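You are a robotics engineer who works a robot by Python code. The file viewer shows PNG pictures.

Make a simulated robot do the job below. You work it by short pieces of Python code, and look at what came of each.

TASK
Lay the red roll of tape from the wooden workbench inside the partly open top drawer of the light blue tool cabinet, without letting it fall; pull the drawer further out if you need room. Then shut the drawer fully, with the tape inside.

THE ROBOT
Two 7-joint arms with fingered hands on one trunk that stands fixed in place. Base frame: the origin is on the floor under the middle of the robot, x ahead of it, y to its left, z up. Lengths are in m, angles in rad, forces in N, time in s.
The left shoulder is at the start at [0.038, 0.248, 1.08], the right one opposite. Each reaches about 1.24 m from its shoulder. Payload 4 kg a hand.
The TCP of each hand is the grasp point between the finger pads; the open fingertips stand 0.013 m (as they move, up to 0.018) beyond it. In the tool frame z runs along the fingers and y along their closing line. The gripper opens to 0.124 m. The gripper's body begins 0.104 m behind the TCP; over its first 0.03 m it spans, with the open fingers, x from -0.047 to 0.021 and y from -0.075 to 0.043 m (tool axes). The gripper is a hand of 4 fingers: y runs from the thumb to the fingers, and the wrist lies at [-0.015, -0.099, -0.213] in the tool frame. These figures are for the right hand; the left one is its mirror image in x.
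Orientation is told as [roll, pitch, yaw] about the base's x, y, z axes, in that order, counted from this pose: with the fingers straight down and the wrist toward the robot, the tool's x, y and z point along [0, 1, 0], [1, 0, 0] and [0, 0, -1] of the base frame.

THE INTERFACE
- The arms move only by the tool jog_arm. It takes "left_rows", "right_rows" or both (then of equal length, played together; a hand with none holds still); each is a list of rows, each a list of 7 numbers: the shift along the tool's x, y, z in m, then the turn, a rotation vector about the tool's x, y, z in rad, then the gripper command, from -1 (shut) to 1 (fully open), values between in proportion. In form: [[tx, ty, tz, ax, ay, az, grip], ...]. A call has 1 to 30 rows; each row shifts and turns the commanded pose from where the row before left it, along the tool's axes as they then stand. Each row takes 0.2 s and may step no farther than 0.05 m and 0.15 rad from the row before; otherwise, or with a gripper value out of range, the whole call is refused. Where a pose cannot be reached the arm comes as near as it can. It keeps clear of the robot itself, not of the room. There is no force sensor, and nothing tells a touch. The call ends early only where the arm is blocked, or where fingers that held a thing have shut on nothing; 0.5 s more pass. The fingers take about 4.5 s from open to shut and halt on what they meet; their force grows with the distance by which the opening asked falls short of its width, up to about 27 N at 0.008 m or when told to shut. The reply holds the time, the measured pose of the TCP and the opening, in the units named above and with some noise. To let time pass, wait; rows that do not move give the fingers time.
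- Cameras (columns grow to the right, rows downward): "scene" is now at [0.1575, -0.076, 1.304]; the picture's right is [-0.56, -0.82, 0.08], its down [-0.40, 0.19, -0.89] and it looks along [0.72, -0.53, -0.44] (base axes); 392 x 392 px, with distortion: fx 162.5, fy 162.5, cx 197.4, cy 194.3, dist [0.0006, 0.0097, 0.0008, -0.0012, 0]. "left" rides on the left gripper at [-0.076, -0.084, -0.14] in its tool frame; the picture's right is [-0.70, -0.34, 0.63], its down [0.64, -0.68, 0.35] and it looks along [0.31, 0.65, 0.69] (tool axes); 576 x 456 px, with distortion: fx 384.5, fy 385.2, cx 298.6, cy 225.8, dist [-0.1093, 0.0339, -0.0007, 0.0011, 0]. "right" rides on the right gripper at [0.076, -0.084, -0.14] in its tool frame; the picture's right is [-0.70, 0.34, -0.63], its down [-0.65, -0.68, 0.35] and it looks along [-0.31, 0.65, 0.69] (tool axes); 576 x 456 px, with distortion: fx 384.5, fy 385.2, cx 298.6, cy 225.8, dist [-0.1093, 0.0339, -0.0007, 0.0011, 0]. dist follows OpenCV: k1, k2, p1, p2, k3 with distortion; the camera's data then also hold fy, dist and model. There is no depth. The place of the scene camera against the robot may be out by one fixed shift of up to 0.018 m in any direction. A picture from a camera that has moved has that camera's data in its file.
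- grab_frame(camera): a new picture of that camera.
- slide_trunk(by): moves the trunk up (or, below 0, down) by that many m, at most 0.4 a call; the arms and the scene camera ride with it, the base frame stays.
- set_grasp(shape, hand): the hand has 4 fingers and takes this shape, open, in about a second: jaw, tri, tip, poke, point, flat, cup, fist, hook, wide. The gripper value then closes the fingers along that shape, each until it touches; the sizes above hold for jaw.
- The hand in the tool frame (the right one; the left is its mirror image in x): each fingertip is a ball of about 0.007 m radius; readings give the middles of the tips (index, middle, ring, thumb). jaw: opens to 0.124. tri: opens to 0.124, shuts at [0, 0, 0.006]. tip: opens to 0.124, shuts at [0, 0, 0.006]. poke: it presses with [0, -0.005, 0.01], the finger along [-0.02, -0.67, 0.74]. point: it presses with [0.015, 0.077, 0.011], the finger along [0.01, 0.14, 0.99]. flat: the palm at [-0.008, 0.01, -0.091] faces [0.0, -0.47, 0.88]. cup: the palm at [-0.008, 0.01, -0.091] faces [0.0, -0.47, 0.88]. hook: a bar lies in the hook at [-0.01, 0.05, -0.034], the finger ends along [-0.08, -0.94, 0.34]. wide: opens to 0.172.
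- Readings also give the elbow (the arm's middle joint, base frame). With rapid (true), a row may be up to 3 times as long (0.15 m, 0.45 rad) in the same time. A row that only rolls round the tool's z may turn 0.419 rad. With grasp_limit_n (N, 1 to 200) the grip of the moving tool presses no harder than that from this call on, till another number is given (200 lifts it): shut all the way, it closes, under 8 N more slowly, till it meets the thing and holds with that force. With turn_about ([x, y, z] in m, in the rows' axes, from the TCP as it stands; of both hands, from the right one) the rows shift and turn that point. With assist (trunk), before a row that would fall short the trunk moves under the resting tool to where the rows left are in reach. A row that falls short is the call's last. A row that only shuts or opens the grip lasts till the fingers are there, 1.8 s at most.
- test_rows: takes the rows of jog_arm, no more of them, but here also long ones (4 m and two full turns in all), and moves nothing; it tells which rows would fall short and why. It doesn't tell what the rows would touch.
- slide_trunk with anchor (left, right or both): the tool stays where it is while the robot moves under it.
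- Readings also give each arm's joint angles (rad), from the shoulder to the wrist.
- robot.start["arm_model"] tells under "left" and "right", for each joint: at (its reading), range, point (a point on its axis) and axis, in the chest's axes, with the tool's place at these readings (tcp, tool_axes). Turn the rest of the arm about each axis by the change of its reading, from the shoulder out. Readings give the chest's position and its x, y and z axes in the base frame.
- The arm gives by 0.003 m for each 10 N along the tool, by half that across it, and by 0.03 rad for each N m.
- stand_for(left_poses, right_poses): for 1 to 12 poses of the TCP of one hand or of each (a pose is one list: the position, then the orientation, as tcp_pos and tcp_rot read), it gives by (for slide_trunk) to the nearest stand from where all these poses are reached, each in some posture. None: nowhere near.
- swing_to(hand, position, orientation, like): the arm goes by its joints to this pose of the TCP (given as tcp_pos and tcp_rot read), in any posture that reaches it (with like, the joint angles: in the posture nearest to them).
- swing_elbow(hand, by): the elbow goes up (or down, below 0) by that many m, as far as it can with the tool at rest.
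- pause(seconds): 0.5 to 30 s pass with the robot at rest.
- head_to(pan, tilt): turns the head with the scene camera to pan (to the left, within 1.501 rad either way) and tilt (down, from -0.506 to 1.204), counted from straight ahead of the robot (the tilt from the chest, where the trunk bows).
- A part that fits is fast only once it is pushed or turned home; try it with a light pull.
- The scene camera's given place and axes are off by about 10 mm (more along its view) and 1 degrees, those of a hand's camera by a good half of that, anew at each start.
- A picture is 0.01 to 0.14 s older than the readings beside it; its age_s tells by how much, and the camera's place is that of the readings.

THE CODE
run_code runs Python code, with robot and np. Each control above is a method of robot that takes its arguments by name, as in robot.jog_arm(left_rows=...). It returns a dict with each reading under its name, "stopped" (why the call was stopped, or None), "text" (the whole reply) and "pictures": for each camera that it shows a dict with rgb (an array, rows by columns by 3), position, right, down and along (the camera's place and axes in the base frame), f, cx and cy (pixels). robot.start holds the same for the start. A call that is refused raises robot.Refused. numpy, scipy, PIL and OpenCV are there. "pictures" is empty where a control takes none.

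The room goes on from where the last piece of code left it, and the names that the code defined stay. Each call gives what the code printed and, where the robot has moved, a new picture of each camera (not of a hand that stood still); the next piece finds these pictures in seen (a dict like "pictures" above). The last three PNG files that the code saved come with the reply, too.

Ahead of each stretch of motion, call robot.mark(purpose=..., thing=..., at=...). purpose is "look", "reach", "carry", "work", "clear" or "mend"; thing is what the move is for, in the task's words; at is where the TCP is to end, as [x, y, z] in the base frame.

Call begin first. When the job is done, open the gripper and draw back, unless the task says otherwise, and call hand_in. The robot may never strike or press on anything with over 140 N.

Request:
begin()

```text
The code runs in /workdir/runs/start0.
t: 0.0
left_tcp_pos: [0.7955, -0.0998, 1.1529]
left_tcp_rot: [0.003, 0.002, 0.0]
left_width: 0.1235
left_shape: jaw
left_fingertips: [[-0.0076, 0.0686, 0.0051], [0.0097, 0.0692, 0.0044], [0.0262, 0.0693, 0.0001], [0.0005, -0.0693, 0.0016]]
left_joint angles: [1.634, 0.094, -0.852, 1.485, 0.721, -1.972, 0.934]
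left_elbow: [0.5596, 0.2704, 1.0687]
right_tcp_pos: [0.446, -0.5068, 1.1526]
right_tcp_rot: [0.0, 0.002, 0.001]
right_width: 0.1238
right_shape: jaw
right_fingertips: [[0.0072, 0.0684, 0.0045], [-0.0087, 0.0686, 0.0048], [-0.0263, 0.0701, -0.0002], [-0.0007, -0.0685, 0.0015]]
right_joint angles: [0.443, 1.473, 0.51, 2.246, 1.602, -1.761, 0.635]
right_elbow: [0.0796, -0.7668, 1.06]
trunk travel left (down, up): [-0.242, 0.236]
chest position: [0.0031, -0.0049, 1.0834]
chest axes: [[0.9904, 0.001, -0.1384], [-0.0004, 1.0, 0.0042], [0.1384, -0.0041, 0.9904]]
head pan, tilt: [-0.604, 0.342]
at 0 s; pictures: scene, right, left
```

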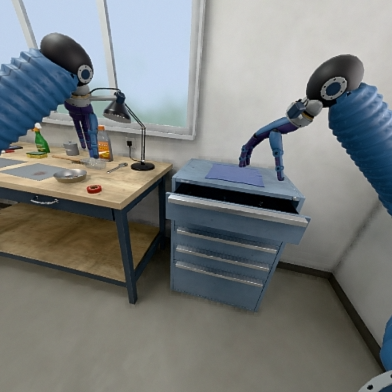

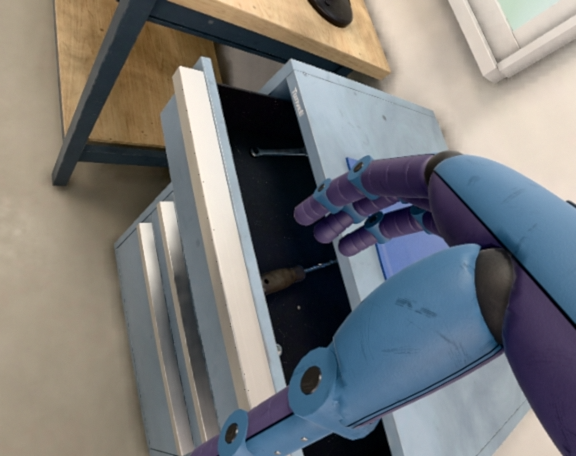

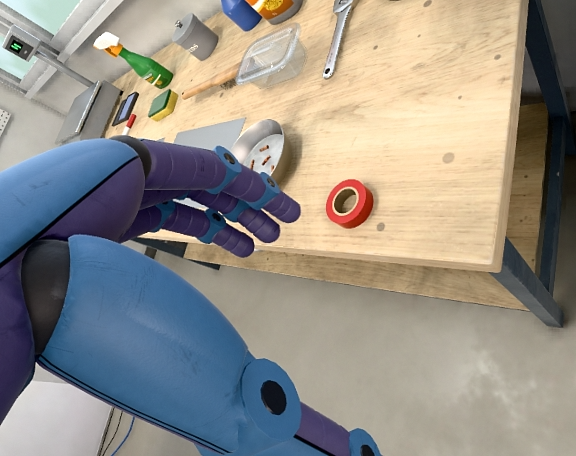

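```python
import cv2, json
from PIL import Image
S=robot.start
print(S.keys())
for k,p in S['pictures'].items():
    print(k,{a:b for a,b in p.items() if a!='rgb'})
print(S['arm_model'])
def up(p,name,s=3,box=None):
    im=p['rgb']
    if box: im=im[box[1]:box[3],box[0]:box[2]]
    Image.fromarray(cv2.resize(im,None,fx=s,fy=s,interpolation=cv2.INTER_CUBIC)).save(name)
up(S['pictures']['scene'],'s0.png',3)
up(S['pictures']['right'],'r0.png',2)
up(S['pictures']['left'],'l0.png',2)
```

```text
dict_keys(['stopped', 'text', 't', 'left_tcp_pos', 'left_tcp_rot', 'left_width', 'left_shape', 'left_fingertips', 'left_joint angles', 'left_elbow', 'right_tcp_pos', 'right_tcp_rot', 'right_width', 'right_shape', 'right_fingertips', 'right_joint angles', 'right_elbow', 'trunk travel left (down, up)', 'chest position', 'chest axes', 'head pan, tilt', 'pictures', 'arm_model'])
scene {'position': array([ 0.1575, -0.076 ,  1.304 ]), 'right': array([-0.5617, -0.8239,  0.0751]), 'down': array([-0.4037,  0.1938, -0.8942]), 'along': array([ 0.7222, -0.5326, -0.4414]), 'f': 162.5, 'cx': 197.4, 'cy': 194.3, 'fy': 162.5, 'dist': array([ 0.0006,  0.0097,  0.0008, -0.0012,  0.    ]), 'model': 'radial', 'age_s': 0.101}
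right {'position': array([ 0.3632, -0.4299,  1.2927]), 'right': array([ 0.339 , -0.6965,  0.6325]), 'down': array([-0.682 , -0.6451, -0.3448]), 'along': array([ 0.6481, -0.3143, -0.6937]), 'f': 384.5, 'cx': 298.6, 'cy': 225.8, 'fy': 385.2, 'dist': array([-0.1093,  0.0339, -0.0007,  0.0011,  0.    ]), 'model': 'radial', 'age_s': 0.123}
left {'position': array([ 0.7123, -0.175 ,  1.2927]), 'right': array([-0.3364, -0.6962, -0.6341]), 'down': array([-0.6831,  0.644 , -0.3446]), 'along': array([ 0.6482,  0.3172, -0.6923]), 'f': 384.5, 'cx': 298.6, 'cy': 225.8, 'fy': 385.2, 'dist': array([-0.1093,  0.0339, -0.0007,  0.0011,  0.    ]), 'model': 'radial', 'age_s': 0.123}
{'left': {'at': [1.6345, 0.09355, -0.85155, 1.48545, 0.72065, -1.97135, 0.93427], 'range': [[-1.15192, 2.96706], [-0.40143, 2.56563], [-2.56563, 2.56563], [0.03491, 2.51327], [-2.86234, 2.86234], [-2.00713, 2.00713], [-3.00197, 3.00197]], 'point': [[0.0349, 0.1673, 0.0008], [0.035, 0.2526, 0.0005], [0.19, 0.2671, 0.011], [0.5525, 0.2738, 0.0598], [0.6054, 0.1665, 0.1629], [0.6411, -0.0736, 0.3811], [0.6801, -0.0739, 0.3423]], 'axis': [[-0.0006, -1.0, 0.0042], [-0.0681, 0.0042, 0.9977], [-0.9934, -0.0931, -0.0674], [0.1123, -0.6591, -0.7436], [-0.1095, 0.7356, -0.6685], [-0.5673, -0.5985, -0.5656], [-0.7089, 0.0054, 0.7053]], 'slides': [False, False, False, False, False, False, False], 'tcp': [0.7694, -0.0901, 0.1842], 'tool_axes': [[0.0002, 1.0, -0.0074], [0.9899, 0.0009, 0.1416], [0.1416, -0.0074, -0.9899]]}, 'right': {'at': [0.44401, 1.47358, 0.51016, 2.24641, 1.60274, -1.76156, 0.63582], 'range': [[-1.15192, 2.96706], [-0.40143, 2.56563], [-2.56563, 2.56563], [0.03491, 2.51327], [-2.86234, 2.86234], [-2.00713, 2.00713], [-3.00197, 3.00197]], 'point': [[0.0348, -0.1582, 0.0022], [0.0347, -0.2435, 0.0025], [0.0412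, -0.3988, -0.0105], [0.0773, -0.7629, -0.011], [0.1567, -0.702, 0.1112], [0.2948, -0.51, 0.3362], [0.3338, -0.5103, 0.2974]], 'axis': [[-0.0006, -1.0, 0.0042], [-0.9011, -0.0013, -0.4336], [0.0415, -0.9957, -0.0833], [-0.8167, -0.0819, 0.5713], [0.4232, 0.5881, 0.6893], [0.4183, -0.8016, 0.4271], [0.7089, -0.0059, -0.7053]], 'slides': [False, False, False, False, False, False, False], 'tcp': [0.4231, -0.4966, 0.1391], 'tool_axes': [[0.0006, 1.0, -0.0077], [0.9899, 0.0005, 0.1416], [0.1416, -0.0077, -0.9899]]}}
at 0 s; pictures: s0.png, r0.png, l0.png
```

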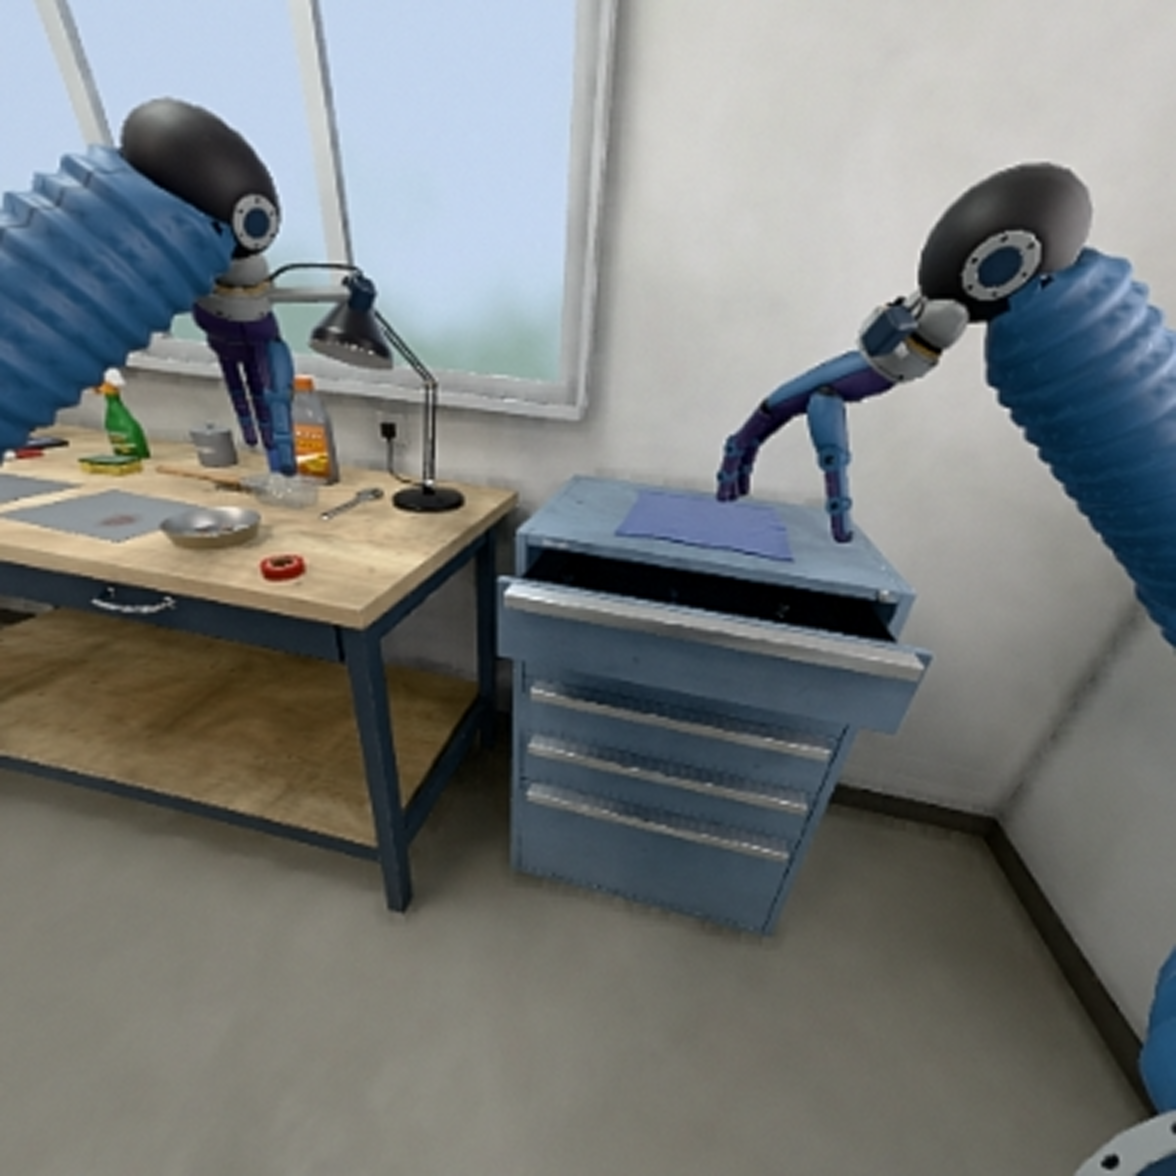

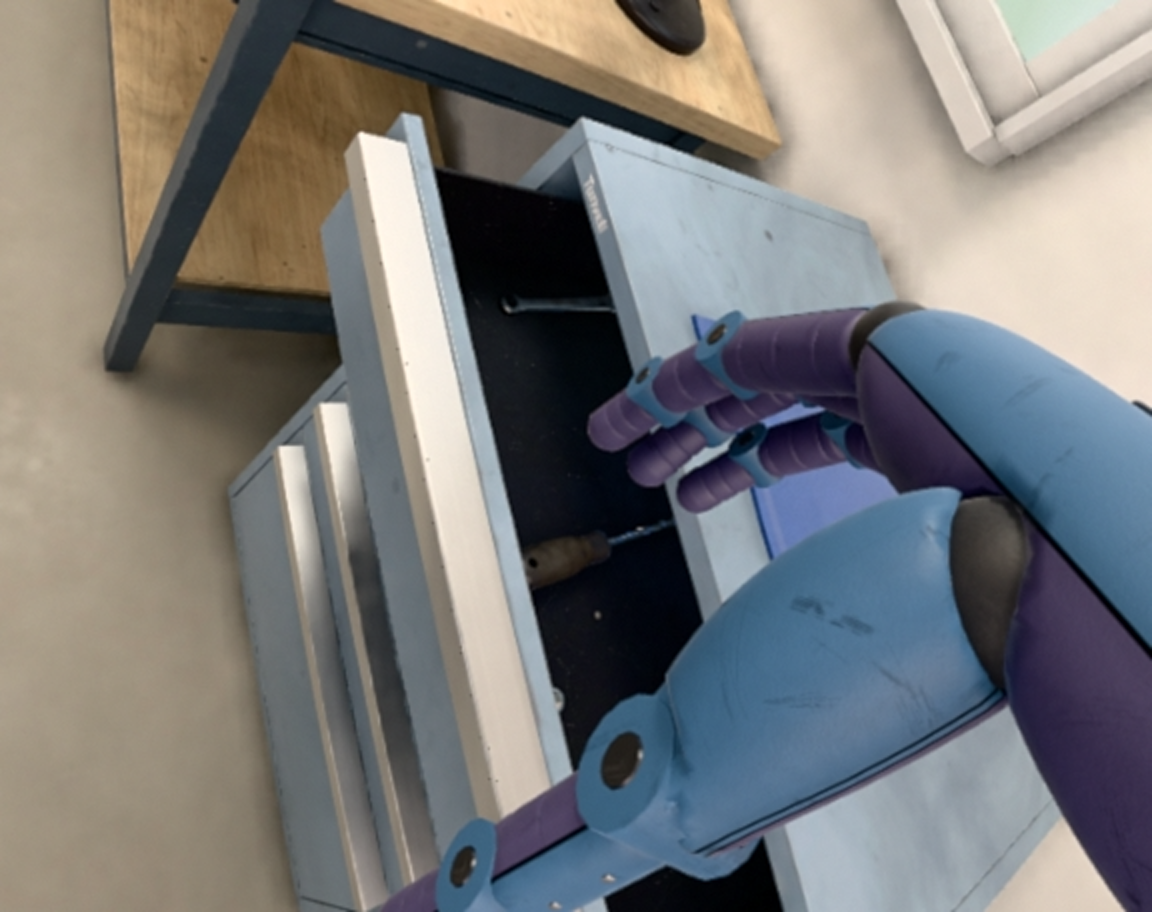

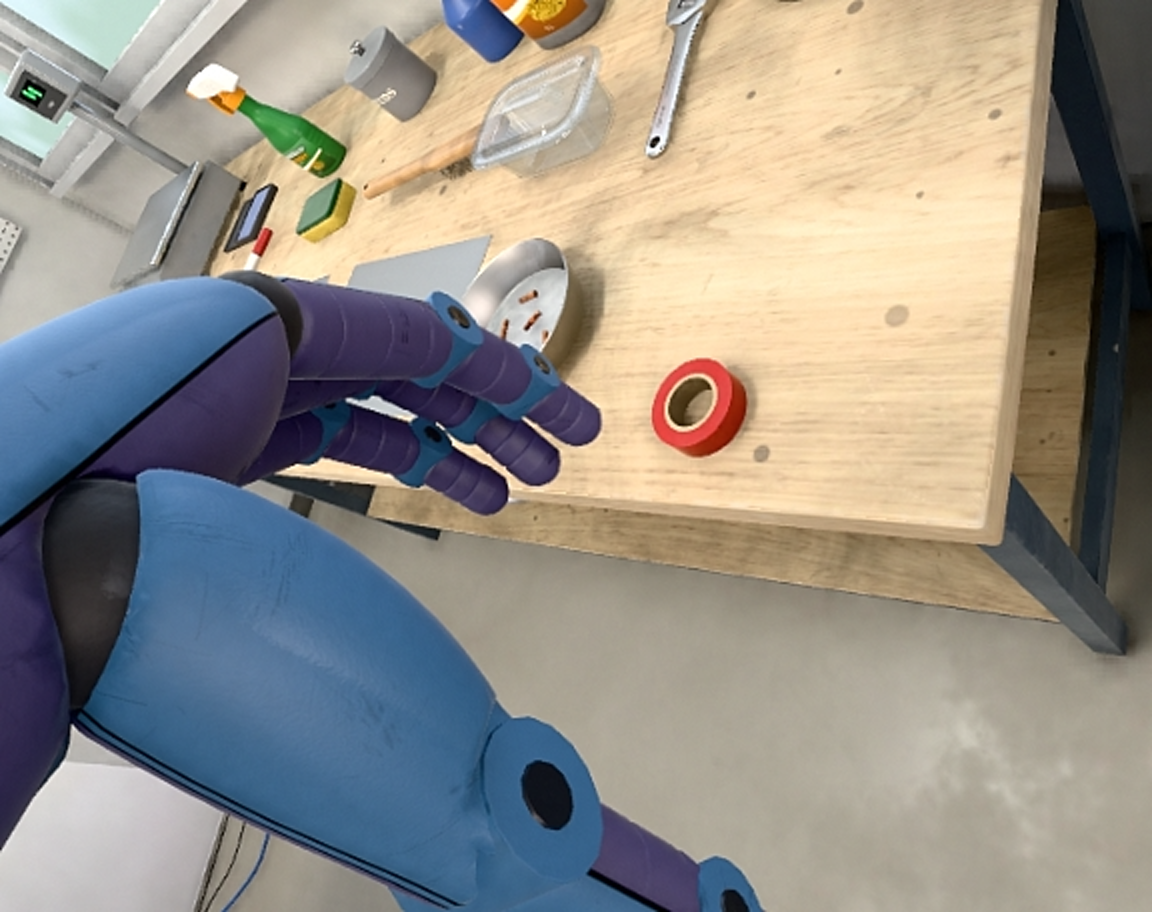

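```python
from scipy.spatial.transform import Rotation as Rot
np.set_printoptions(precision=4,suppress=True,linewidth=160)
def KD(p): return np.array([[p['f'],0,p['cx']],[0,p.get('fy',p['f']),p['cy']],[0,0,1.]]),np.array(p['dist'],float)
def RC(p): return np.array([p['right'],p['down'],p['along']]).T
def ray(p,u,v):
    K,D=KD(p)
    xy=cv2.undistortPoints(np.array([[[u,v]]],float),K,D)[0,0]
    d=RC(p)@np.array([xy[0],xy[1],1]); return np.array(p['position']),d/np.linalg.norm(d)
def proj(p,X):
    K,D=KD(p); X=np.atleast_2d(X).astype(float)
    Xc=(X-p['position'])@RC(p)
    return cv2.projectPoints(Xc,np.zeros(3),np.zeros(3),K,D)[0][:,0]
def tri(*rs):
    A=np.zeros((3,3));b=np.zeros(3)
    for o,d in rs:
        M=np.eye(3)-np.outer(d,d);A+=M;b+=M@o
    X=np.linalg.solve(A,b)
    return X,[round(float(np.linalg.norm(np.cross(X-o,d))),4) for o,d in rs]
def onz(r,z): o,d=r; return o+d*(z-o[2])/d[2]
P0=S['pictures']
def rs_(p,u,v,s,off=(0,0)): return ray(p,(u+.5)/s-.5+off[0],(v+.5)/s-.5+off[1])
s=lambda u,v:rs_(P0['scene'],u,v,3)
l=lambda u,v:rs_(P0['left'],u,v,2)
r=lambda u,v:rs_(P0['right'],u,v,2)
print('tape',tri(s(282,561),l(691,401)))
print('bench corner',tri(s(363,611),l(986,528)))
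print('bench back',tri(s(518,493),r(780,144)))
print('cab FL',tri(s(517,531),r(583,118)))
print('cab BL',tri(s(574,477),r(866,220)))
print('drawer top L',tri(s(499,577),r(404,113)))
print('drawer bot L',tri(s(497,655),r(321,228)))
print('cab bot L',tri(s(511,868),r(229,493)))
print('leg',tri(s(398,908),r(120,370),l(1110,653)))
up(P0['scene'],'s0.png',7,(155,145,325,320))
im=(255*(P0['right']['rgb']/255.)**0.5).astype(np.uint8)
up({'rgb':im},'r0.png',3,(100,30,450,456))
```

```text
tape (array([ 1.0038, -0.09  ,  0.9595]), [0.0002, 0.0002])
bench corner (array([ 0.8525, -0.1699,  0.9253]), [0.0025, 0.0025])
bench back (array([ 1.2422, -0.6197,  0.9487]), [0.004, 0.004])
cab FL (array([ 0.8754, -0.4365,  0.9985]), [0.0059, 0.0059])
cab BL (array([ 1.1398, -0.7176,  1.0083]), [0.003, 0.003])
drawer top L (array([ 0.7684, -0.3547,  0.9733]), [0.0066, 0.0066])
drawer bot L (array([ 0.776 , -0.3523,  0.8303]), [0.0045, 0.0045])
cab bot L (array([ 0.8992, -0.4369,  0.0601]), [0.0019, 0.0019])
leg (array([ 0.9452, -0.174 ,  0.0594]), [0.0102, 0.0135, 0.0094])
at 0 s; pictures: s0.png, r0.png
```

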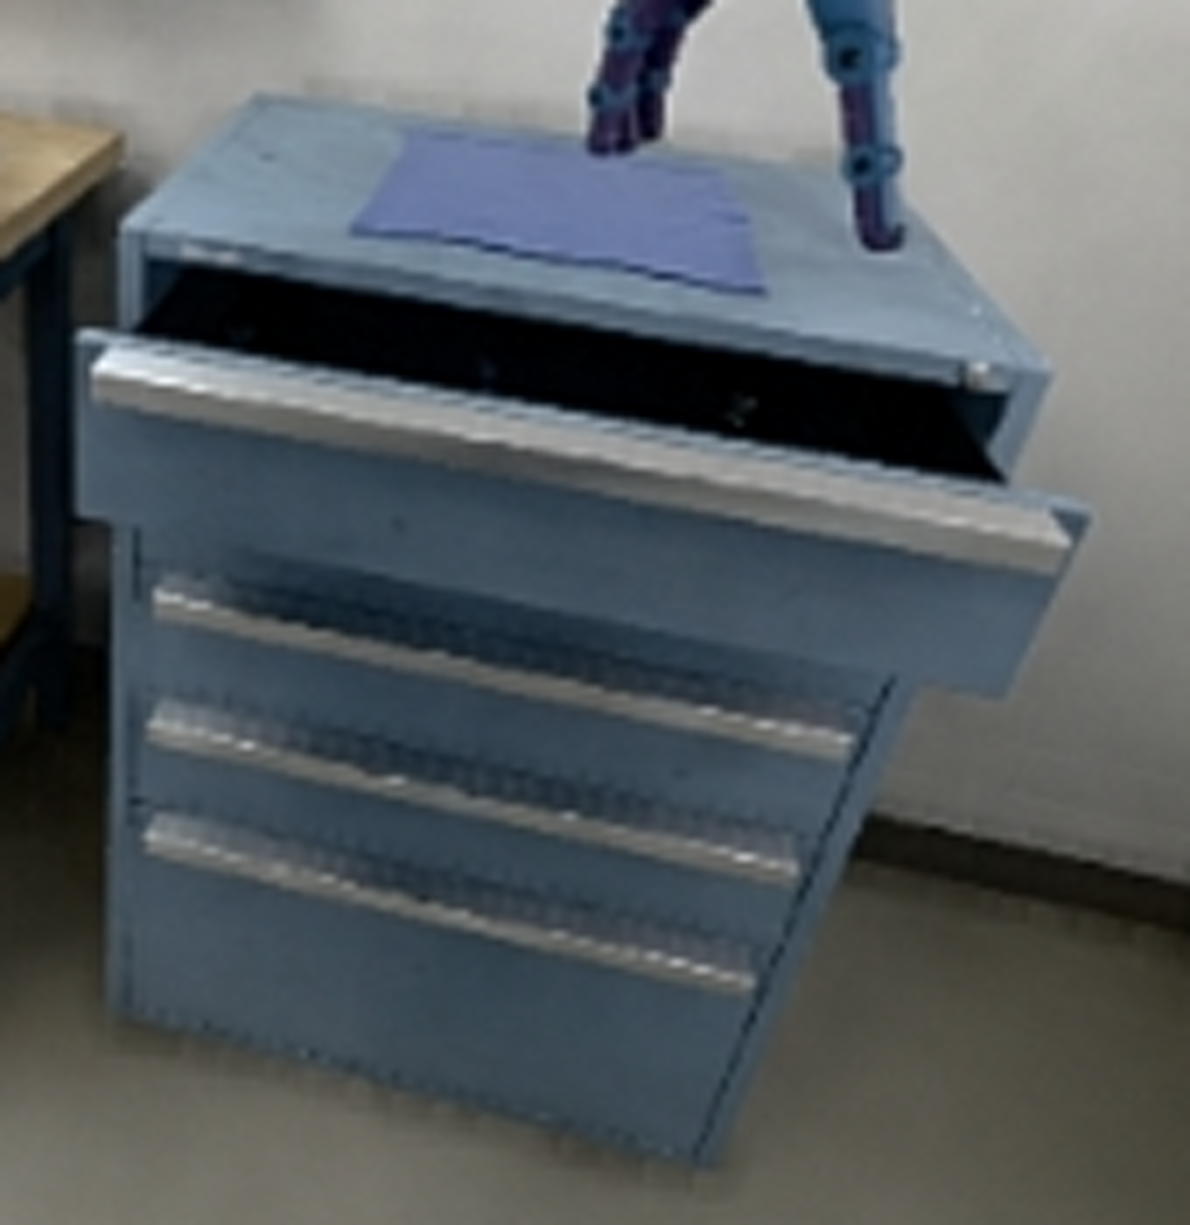

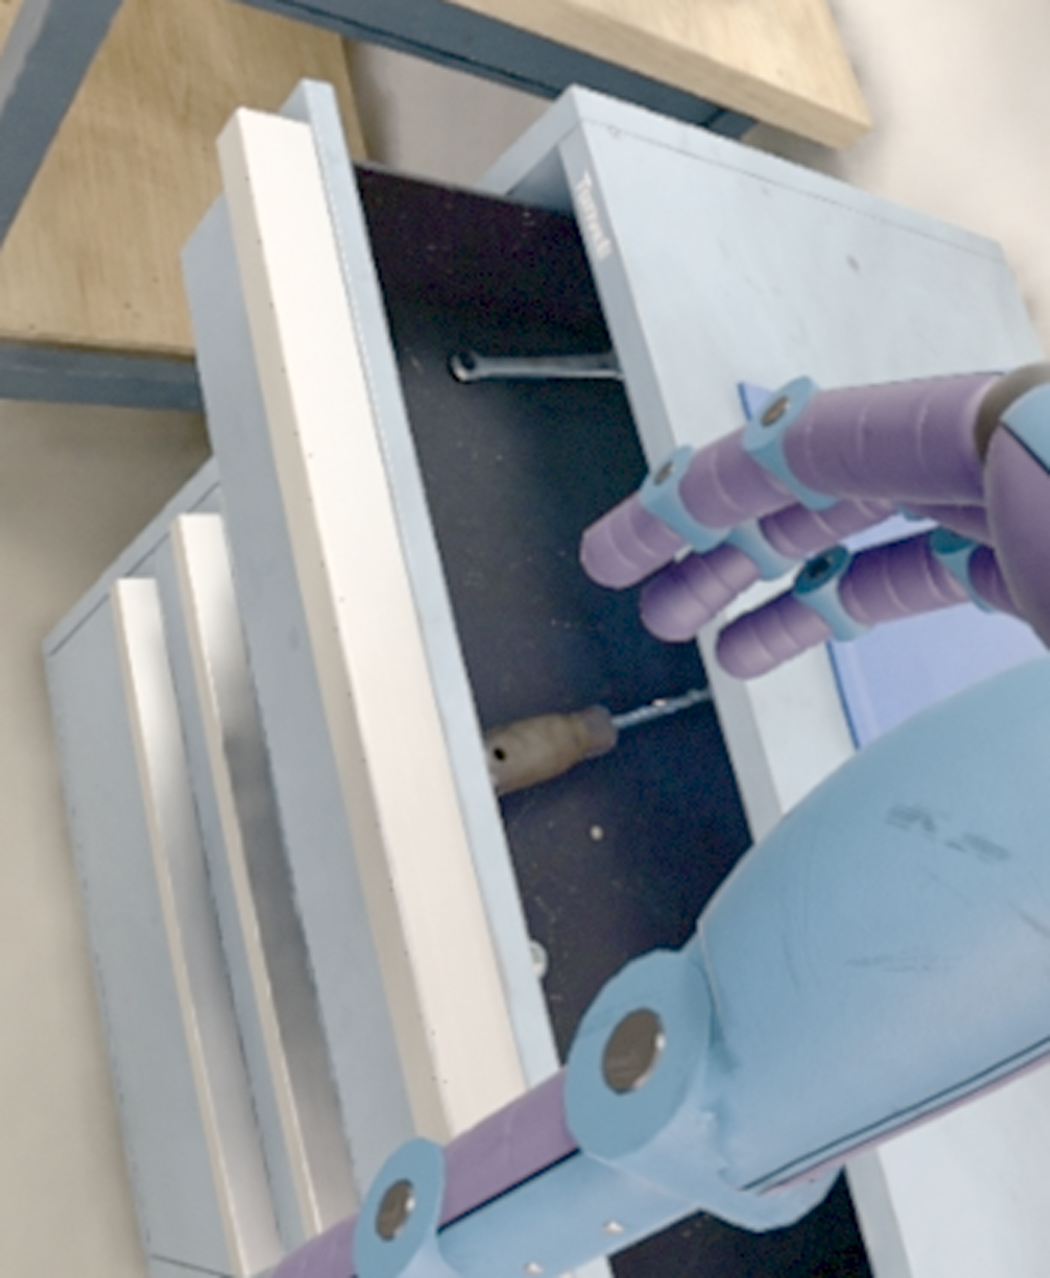

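```python
def avg(cam,n=6):
    ps=[robot.grab_frame(camera=cam)['pictures'][cam] for _ in range(n)]
    p=dict(ps[-1]); p['rgb']=np.mean([q['rgb'].astype(float) for q in ps],0).round().astype(np.uint8)
    for k in ('position','right','down','along'): p[k]=np.mean([q[k] for q in ps],0)
    return p
A0={c:avg(c) for c in ('scene','left','right')}
for c in A0: print(c,A0[c]['position'],A0[c]['along'])
def zoom(p,name,box,s=6,g=1.0,pts=None,step=10):
    im=p['rgb'][box[1]:box[3],box[0]:box[2]]
    im=(255*(im/255.)**g).astype(np.uint8)
    im=cv2.resize(im,None,fx=s,fy=s,interpolation=cv2.INTER_CUBIC).copy()
    if pts is not None:
        for u,v in pts:
            cv2.circle(im,(int(round((u-box[0]+.5)*s-.5)),int(round((v-box[1]+.5)*s-.5))),2,(0,255,0),-1)
    Image.fromarray(im).save(name)
zoom(A0['scene'],'a.png',(60,140,210,320),6,0.8)
zoom(A0['right'],'b.png',(140,30,450,260),4,0.8)
zoom(A0['left'],'c.png',(310,165,390,245),12)
print(robot.grab_frame(camera='scene')['text'])
```

```text
scene [ 0.1575 -0.076   1.304 ] [ 0.7222 -0.5326 -0.4414]
left [ 0.7123 -0.175   1.2927] [ 0.6482  0.3172 -0.6923]
right [ 0.3632 -0.4299  1.2927] [ 0.6481 -0.3143 -0.6937]
taken
at 0 s; pictures: a.png, b.png, c.png
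```

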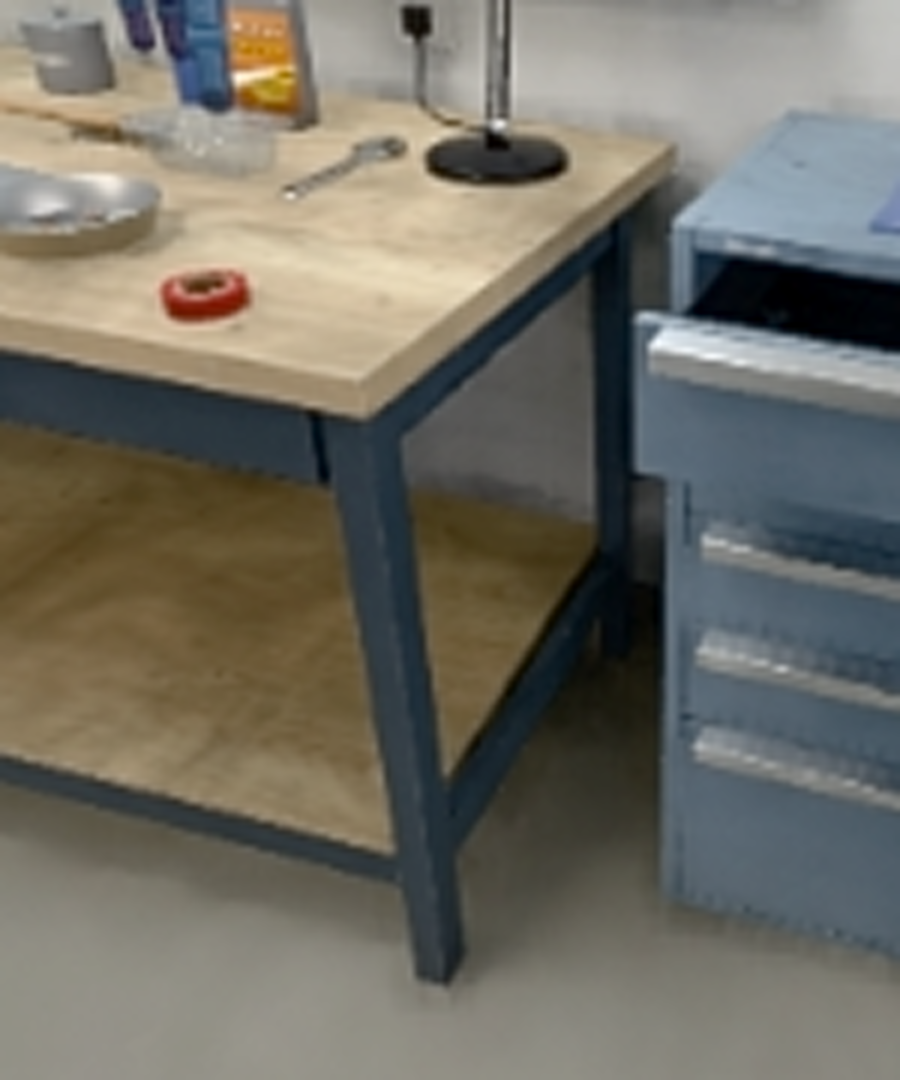

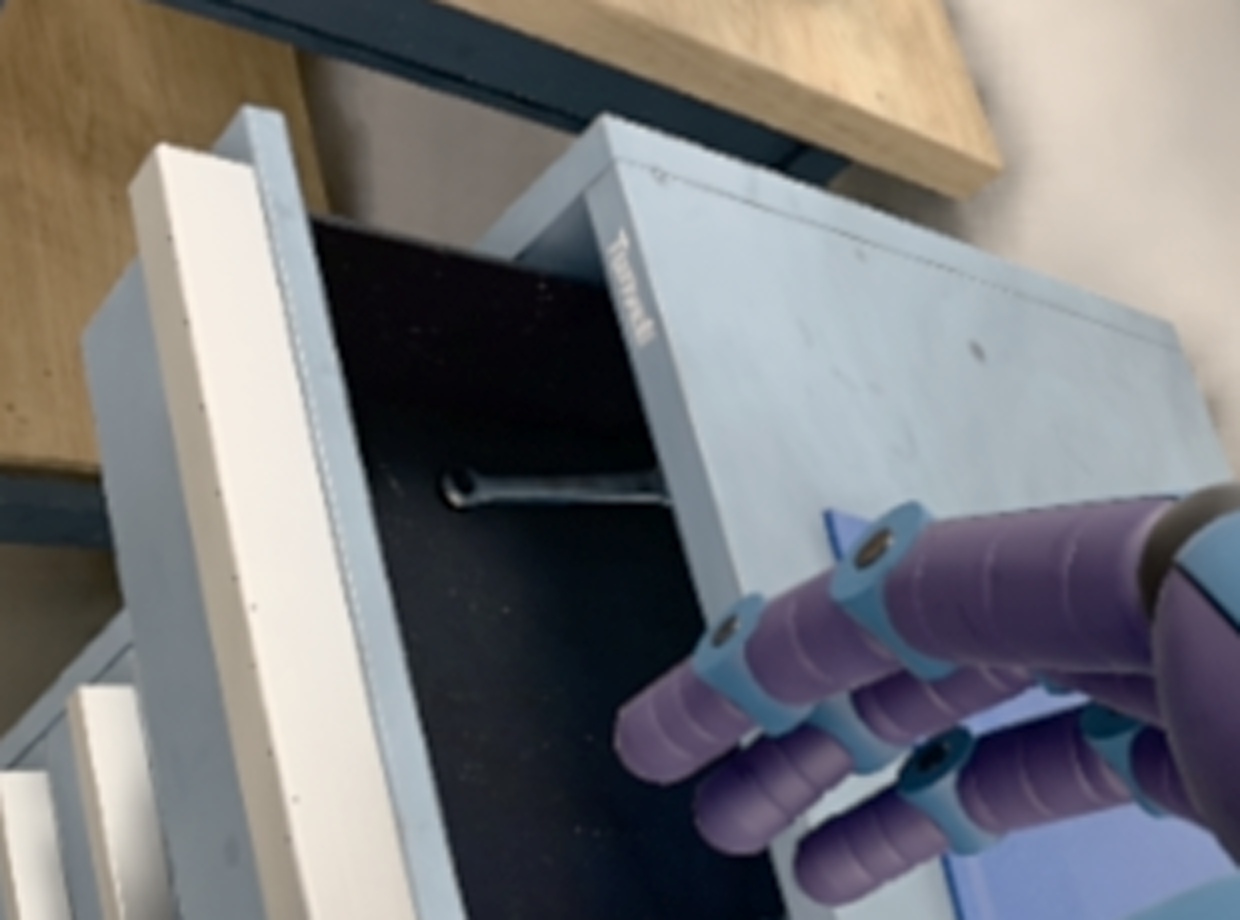

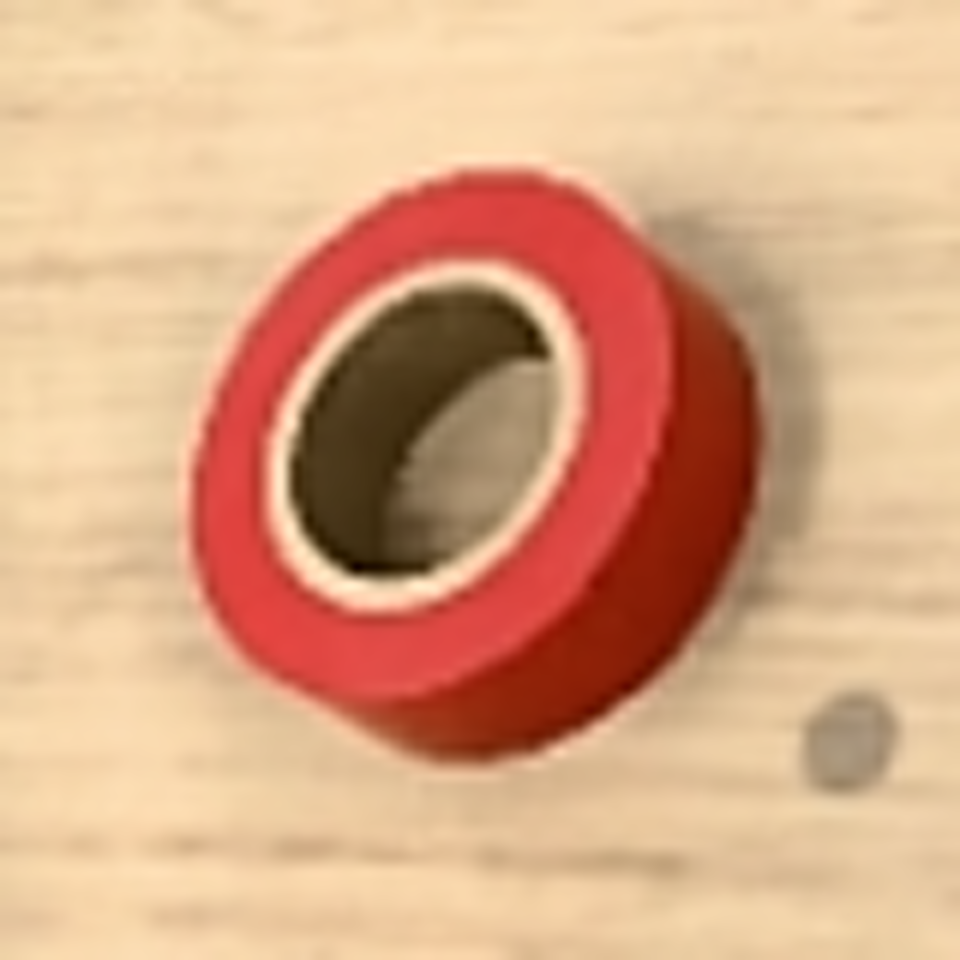

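```python
from scipy.optimize import least_squares
R0=np.array([[0,1,0],[1,0,0],[0,0,-1.]]).T
def Rtool(rpy): return Rot.from_euler('xyz',rpy).as_matrix()@R0
def px(u,v,s,off=(0,0)): return np.array([(u+.5)/s-.5+off[0],(v+.5)/s-.5+off[1]])
def corr(p,c):
    q=dict(p); R=RC(p); U,_,Vt=np.linalg.svd(R); R=U@Vt
    q['position']=np.array(p['position'])+R@c[:3]; R2=R@Rot.from_rotvec(c[3:]).as_matrix()
    q['right'],q['down'],q['along']=R2.T; return q
V={'s0':('scene',A0['scene']),'l0':('left',A0['left']),'r0':('right',A0['right'])}
# room coordinates: a inward, b left, z up
init=dict(psi=-0.80,ta=0.76,tb=0.66,tz=0.95,ba0=0.72,ba1=1.31,bb=0.48,bz=0.93,bz0=0.89,wa=1.0,wb=0.8,
 ca0=0.92,ca1=1.31,cb0=0.32,cb1=-0.32,cz=1.0,cz0=0.02,spa=1.1,spb=0.25,da=0.79,dai=0.81,db0=0.30,db1=-0.30,dz=0.97,dz0=0.83,
 ha=0.755,hb0=0.28,hb1=-0.28,hz=0.965,hz0=0.945,cla=0.95,clb=0.1,la0=0.76,la1=0.81,lb0=0.56,lb1=0.51)
sa=lambda u,v:('s0',px(u,v,6,(60,140)))
sb=lambda u,v:('s0',px(u,v,7,(155,145)))
rb=lambda u,v:('r0',px(u,v,4,(140,30)))
r2=lambda u,v:('r0',px(u,v,2))
l2=lambda u,v:('l0',px(u,v,2))
r3=lambda u,v:('r0',px(u,v,3,(100,30)))
OBS=[(('ta','tb','tz'),[sa(205,283),('l0',px(430,435,12,(310,165)))]),
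(('ba0','bb','bz'),[sa(362,378),l2(984,527)]),(('ba0','bb','bz0'),[sa(366,418),l2(1001,545)]),
(('ba1','bb','bz'),[sa(677,147),rb(1003,168)]),(('ba1','bb','bz0'),[rb(957,200)]),
(('wa','wb','bz+0.006'),[sa(290,192),l2(654,143)]),
(('ca0','cb0','cz'),[sa(672,220),rb(605,112)]),(('ca1','cb0','cz'),[sa(790,111),rb(1173,322)]),
(('spa','spb','cz'),[sa(800,163),rb(977,351)]),(('ca0','cb1','cz'),[sb(1053,371)]),
(('ca0','cb0','cz0'),[sa(664,897),r2(229,493)]),(('ca0','cb1','cz0'),[sb(712,1168)]),
(('da','db0','dz'),[sa(634,316),rb(246,105)]),(('dai','db0','dz'),[rb(283,112)]),(('da','db0','dz0'),[sa(634,473),rb(82,335)]),
(('da','db1','dz'),[sb(1093,514)]),(('da','db1','dz0'),[sb(1003,697)]),
(('ha','hb0','hz'),[sa(651,346),rb(160,143)]),(('ha','hb0','hz0'),[sa(651,374),rb(129,189)]),(('da','hb0','hz'),[rb(251,166)]),(('ha','hb1','hz'),[sb(1070,543)]),
(('cla','clb','cz+0.002'),[sa(870,229),rb(826,510)]),
(('la0','lb0','0'),[sa(417,978),r2(105,343),l2(1093,651)]),(('la0','lb1','0'),[sa(447,985),r2(106,370),l2(1124,655)]),(('la1','lb1','0'),[sa(465,953),r2(134,372),l2(1127,622)]),
# lines (None = free coordinate)
(('ba0',None,'bz'),[sa(0,314),l2(600,493)]),((None,'bb','bz'),[l2(1042,20),rb(490,0)]),
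(('ha',None,'hz'),[r3(447,1130)]),(('dai',None,'dz'),[r3(558,1065)]),(('ca0',None,'cz'),[r3(912,1270)])]
FIX=[]
for h,i,o in (('right',3,sb(880,228)),('right',0,sb(604,138))):
    FIX.append((np.array(S[h+'_tcp_pos'])+Rtool(S[h+'_tcp_rot'])@np.array(S[h+'_fingertips'][i]),o))
def W(a,b,z,psi=None):
    psi=M['psi'] if psi is None else psi
    return np.array([a*np.cos(psi)-b*np.sin(psi),a*np.sin(psi)+b*np.cos(psi),z])
def AB(X):
    psi=M['psi']; return np.array([X[0]*np.cos(psi)+X[1]*np.sin(psi),-X[0]*np.sin(psi)+X[1]*np.cos(psi),X[2]])
CN=['scene','left','right']; PRI=np.r_[[.012]*3,[.012]*3,[.004]*3,[.007]*3,[.004]*3,[.007]*3]
def fit(verbose=True):
    global M,C
    keys=list(init)
    def res(x,dbg=False):
        m=dict(zip(keys,x[18:])); c={n:x[6*i:6*i+6] for i,n in enumerate(CN)}
        cams={k:corr(p,c[n]) for k,(n,p) in V.items()}
        out=[x[:18]/PRI]
        for e,ob in OBS:
            vals=[None if t is None else eval(t,{},m) for t in e]
            for k,uv in ob:
                sg=0.5 if k[0]=='s' else 0.9
                if None in vals:
                    i=vals.index(None); v0=[0 if t is None else t for t in vals]; d=W(*np.eye(3)[i],m['psi']); X=W(*v0,m['psi'])
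                    o,dr=ray(cams[k],*uv); n=np.cross(X-o,d); n/=np.linalg.norm(n); rr=np.array([n@dr*cams[k]['f']/sg])
                else: rr=(proj(cams[k],W(*vals,m['psi']))[0]-uv)/sg
                if dbg and np.abs(rr).max()>2: print('  big',e,k,rr)
                out.append(rr)
        for X,(k,uv) in FIX: out.append((proj(cams[k],X)[0]-uv)/0.8)
        return np.concatenate(out)
    so=least_squares(res,np.r_[np.zeros(18),[init[k] for k in keys]],loss='soft_l1',x_scale=0.01)
    sd=np.sqrt(np.diag(np.linalg.pinv(so.jac.T@so.jac)))
    M=dict(zip(keys,so.x[18:])); C={n:so.x[6*i:6*i+6] for i,n in enumerate(CN)}
    res(so.x,True)
    if verbose: print(so.cost,C); print(', '.join(f'{k}={v:.4f}({e:.3f})' for k,v,e in zip(keys,so.x[18:],sd[18:])))
fit()
print('tape',W(M['ta'],M['tb'],M['tz']))
```

```text
big ('la0', 'lb0', '0') r0 [-0.4979  2.8804]
  big (None, 'bb', 'bz') r0 [10.0364]
25.29309110677328 {'scene': array([-0.0022,  0.0131,  0.0046, -0.0054, -0.0113, -0.0138]), 'left': array([ 0.0005, -0.0001,  0.0039,  0.0016, -0.0127,  0.006 ]), 'right': array([ 0.0041, -0.0012, -0.0034, -0.0064, -0.004 , -0.0019])}
psi=-0.7900(0.006), ta=0.7879(0.006), tb=0.6888(0.007), tz=0.9191(0.005), ba0=0.7270(0.004), ba1=1.4144(0.010), bb=0.5051(0.005), bz=0.8952(0.004), bz0=0.8607(0.004), wa=1.0412(0.008), wb=0.8110(0.008), ca0=0.9565(0.008), ca1=1.4041(0.014), cb0=0.3416(0.006), cb1=-0.3338(0.007), cz=0.9687(0.004), cz0=0.0010(0.014), spa=1.1701(0.011), spb=0.2749(0.006), da=0.8104(0.007), dai=0.8256(0.007), db0=0.3204(0.006), db1=-0.3131(0.007), dz=0.9420(0.004), dz0=0.7970(0.006), ha=0.7770(0.007), hb0=0.2956(0.006), hb1=-0.2901(0.007), hz=0.9387(0.004), hz0=0.9148(0.004), cla=1.0131(0.009), clb=0.1718(0.005), la0=0.7846(0.006), la1=0.8280(0.006), lb0=0.5981(0.007), lb1=0.5576(0.006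)
tape [ 1.0438 -0.0748  0.9191]
at 0 s; pictures: none, as the robot has not moved
```

```python
OBS[[e for e,_ in OBS].index((None,'bb','bz'))]=((None,'bb','bz'),[l2(1042,20)])
fit()
last=S
def pose(h,st=None):
    st=st or last
    return np.array(st[h+'_tcp_pos']),Rtool(st[h+'_tcp_rot'])
def gw(w): return float(np.clip(2*w/0.124-1,-1,1))
def path_rows(p0,Ra,wps,Rb,g0,g1,step=0.035,rstep=0.11,blend=0.04,n=None,rspan=(0,1),gspan=(0,1)):
    pts=[np.array(p0,float)]+[np.array(w,float) for w in wps]
    dense=[pts[0]]
    for i in range(1,len(pts)-1):
        a,b,c=pts[i-1],pts[i],pts[i+1]
        la,lc=np.linalg.norm(a-b),np.linalg.norm(c-b)
        s_=b+(a-b)/la*min(blend,la/2); e_=b+(c-b)/lc*min(blend,lc/2)
        dense+=[(1-t)**2*s_+2*t*(1-t)*b+t*t*e_ for t in np.linspace(0,1,15)]
    dense=np.array(dense+[pts[-1]]); L=np.r_[0,np.cumsum(np.linalg.norm(np.diff(dense,axis=0),axis=1)+1e-9)]
    rv=Rot.from_matrix(Ra.T@Rb).as_rotvec()
    if n is None: n=int(np.ceil(max(L[-1]/step,np.linalg.norm(rv)/rstep/(rspan[1]-rspan[0]))))+2
    w=np.array([min(1,(i+1)/3,(n-i)/3) for i in range(n)]); u=np.cumsum(w)/w.sum()
    rows=[];p=pts[0];R=Ra
    for t in u:
        q=np.array([np.interp(t*L[-1],L,dense[:,k]) for k in range(3)])
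        Rq=Ra@Rot.from_rotvec(rv*np.clip((t-rspan[0])/(rspan[1]-rspan[0]),0,1)).as_matrix()
        g=g0+(g1-g0)*np.clip((t-gspan[0])/(gspan[1]-gspan[0]),0,1)
        rows.append([float(x) for x in np.r_[R.T@(q-p),Rot.from_matrix(R.T@Rq).as_rotvec(),g]]);p=q;R=Rq
    return rows
def long_rows(h,poses,g=1):
    p,R=pose(h);rows=[]
    for q,rpy in poses:
        Rq=Rtool(rpy);rows.append([float(x) for x in np.r_[R.T@(q-p),Rot.from_matrix(R.T@Rq).as_rotvec(),g]]);p=q;R=Rq
    return rows
psi=M['psi']
cr=corr(A0['right'],C['right']);cl=corr(A0['left'],C['left']);cs=corr(A0['scene'],C['scene'])
for n_,o in (('wrench ring',r3(465,367)),('wrench far',r3(615,367)),('screwdr handle',r3(495,760)),('screwdr shaft',r3(705,697)),('other',r3(535,960))):
    print(n_,AB(onz(ray(cr,*o[1]),0.815)))
print('tape rim',[np.linalg.norm(onz(ray(cl,*px(u,v,12,(310,165))),M['tz'])-W(M['ta'],M['tb'],M['tz'])).round(4) for u,v in ((500,168),(190,500),(370,700),(672,360),(290,265),(580,590))])
print('bowl rim',[AB(onz(ray(cl,*px(u,v,2)),M['bz']+0.025)) for u,v in ((568,280),(540,238),(550,340))])
y=[0,0,psi]
print(robot.test_rows(right_rows=long_rows('right',[(W(.80,-.06,1.02),y),(W(.80,-.06,.925),y),(W(.69,-.06,.925),y),(W(.69,-.06,1.0),y),(W(.60,-.06,1.0),y),(W(.60,-.06,.925),y),(W(.92,-.06,.925),y)]))['text'])
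for yw in (0,-0.3,psi):
    y=[0,0,yw]
    print(yw,robot.test_rows(left_rows=long_rows('left',[(W(M['ta'],M['tb'],1.02),y),(W(M['ta'],M['tb'],.91),y),(W(M['ta'],M['tb'],1.02),y),(W(.83,.14,1.02),y),(W(.83,.14,.82),y)]))['text'])
```

```text
big ('la0', 'lb0', '0') r0 [-0.5105  2.81  ]
15.811068802921248 {'scene': array([-0.0024,  0.0131,  0.0045, -0.0053, -0.011 , -0.0133]), 'left': array([ 0.0004,  0.0001,  0.0043,  0.0019, -0.0125,  0.0059]), 'right': array([ 0.0038, -0.0012, -0.0028, -0.0062, -0.0038, -0.002 ])}
psi=-0.7903(0.006), ta=0.7873(0.006), tb=0.6885(0.007), tz=0.9198(0.005), ba0=0.7264(0.004), ba1=1.4130(0.010), bb=0.5052(0.005), bz=0.8969(0.004), bz0=0.8615(0.004), wa=1.0390(0.008), wb=0.8095(0.008), ca0=0.9561(0.008), ca1=1.4028(0.014), cb0=0.3416(0.006), cb1=-0.3334(0.007), cz=0.9689(0.004), cz0=0.0022(0.014), spa=1.1692(0.011), spb=0.2749(0.006), da=0.8103(0.007), dai=0.8256(0.007), db0=0.3205(0.006), db1=-0.3129(0.007), dz=0.9419(0.004), dz0=0.7971(0.006), ha=0.7770(0.006), hb0=0.2957(0.006), hb1=-0.2899(0.007), hz=0.9387(0.004), hz0=0.9148(0.004), cla=1.0124(0.009), clb=0.1719(0.005), la0=0.7848(0.006), la1=0.8282(0.006), lb0=0.5986(0.007), lb1=0.5580(0.006)
wrench ring [0.97   0.2587 0.815 ]
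wrench far [1.0984 0.2736 0.815 ]
screwdr handle [0.9263 0.0247 0.815 ]
screwdr shaft [1.0965 0.0434 0.815 ]
other [ 0.9218 -0.0783  0.815 ]
tape rim [np.float64(0.0317), np.float64(0.0328), np.float64(0.0307), np.float64(0.03), np.float64(0.0336), np.float64(0.0301)]
bowl rim [array([0.8985, 0.8451, 0.9219]), array([0.9494, 0.9008, 0.9219]), array([0.8436, 0.845 , 0.9219])]
right hand would fall short: row 5, 6, 7 (row 5: joint 4, 6 at its end (1 is at the shoulder); short by 0.05 m and 0.0 rad; another posture of the arm reaches the last pose; with assist the robot looks for a place from which the rows are in reach)
right fingertips at the last pose, as now bent (base frame): [[0.659, -0.738, 0.924], [0.646, -0.75, 0.924], [0.635, -0.762, 0.929], [0.556, -0.645, 0.927]]
0 left hand would fall short: row 4, 5 (row 4: the arm would meet the robot's body; short by 0.037 m and 0.0 rad; no clear posture reaches the last pose from here; it does with the tool turned by [-0.192, -0.192, 0.0] rad about the base axes; with assist the robot looks for a place from which the rows are in reach)
left fingertips at the last pose, as now bent (base frame): [[0.752, -0.499, 0.817], [0.752, -0.482, 0.817], [0.753, -0.465, 0.822], [0.614, -0.491, 0.821]]
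-0.3 every row is in reach
left fingertips at the last pose, as now bent (base frame): [[0.747, -0.519, 0.817], [0.752, -0.503, 0.817], [0.758, -0.487, 0.822], [0.617, -0.471, 0.821]]
-0.7902729556906826 every row is in reach
left fingertips at the last pose, as now bent (base frame): [[0.726, -0.546, 0.818], [0.738, -0.534, 0.818], [0.751, -0.522, 0.823], [0.635, -0.442, 0.821]]
at 0 s; pictures: scene
```

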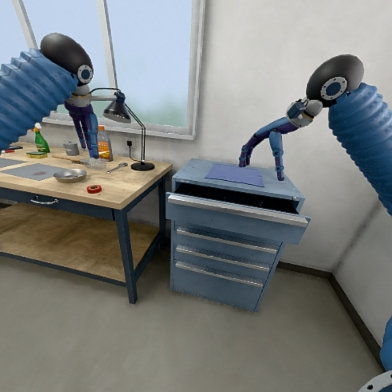

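```python
G={'left':1.0,'right':1.0}
def show(st,h):
    print('t',st['t'],'stopped',st['stopped'],h,'pos',st[h+'_tcp_pos'],'ab',AB(st[h+'_tcp_pos']),'rot',st[h+'_tcp_rot'],'w',st[h+'_width'])
    print('  q',st[h+'_joint angles'],'elbow',AB(st[h+'_elbow']),'tips',st[h+'_fingertips'],'chest',st['chest position'])
def go(h,wps,rpy,g=None,jog={},**kw):
    global last
    p,R=pose(h); g=G[h] if g is None else g
    rows=path_rows(p,R,wps,Rtool(rpy),G[h],g,**kw)
    t=robot.test_rows(**{h+'_rows':rows})['text']
    if 'every row is in reach' not in t: print('NOT MOVED',t); return
    last=robot.jog_arm(**{h+'_rows':rows},**jog); G[h]=g; print(len(rows),'rows'); show(last,h); return last
robot.mark(purpose='reach',thing='top drawer of the tool cabinet',at=W(.80,-.02,.925).tolist())
go('right',[W(.795,-.02,1.06),W(.80,-.02,1.0)],[0,0,psi],g=gw(0.09),blend=0.06)
A1=avg('right',4)
zoom(A1,'a.png',(0,0,576,456),2,0.7)
```

```text
10 rows
t 3.4 stopped None right pos [0.5479, -0.5805, 1.0039] ab [ 0.798  -0.0192  1.0039] rot [0.003, 0.001, -0.796] w 0.0898
  q [0.229, 1.587, 0.222, 2.196, 1.122, -1.688, 1.325] elbow [ 0.5968 -0.488   1.098 ] tips [[0.0084, 0.0515, 0.0049], [-0.0086, 0.0512, 0.0059], [-0.0248, 0.0532, 0.0002], [-0.0002, -0.0527, 0.006]] chest [0.0033, -0.0049, 1.0834]
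at 3 s; pictures: scene, right, a.png
```

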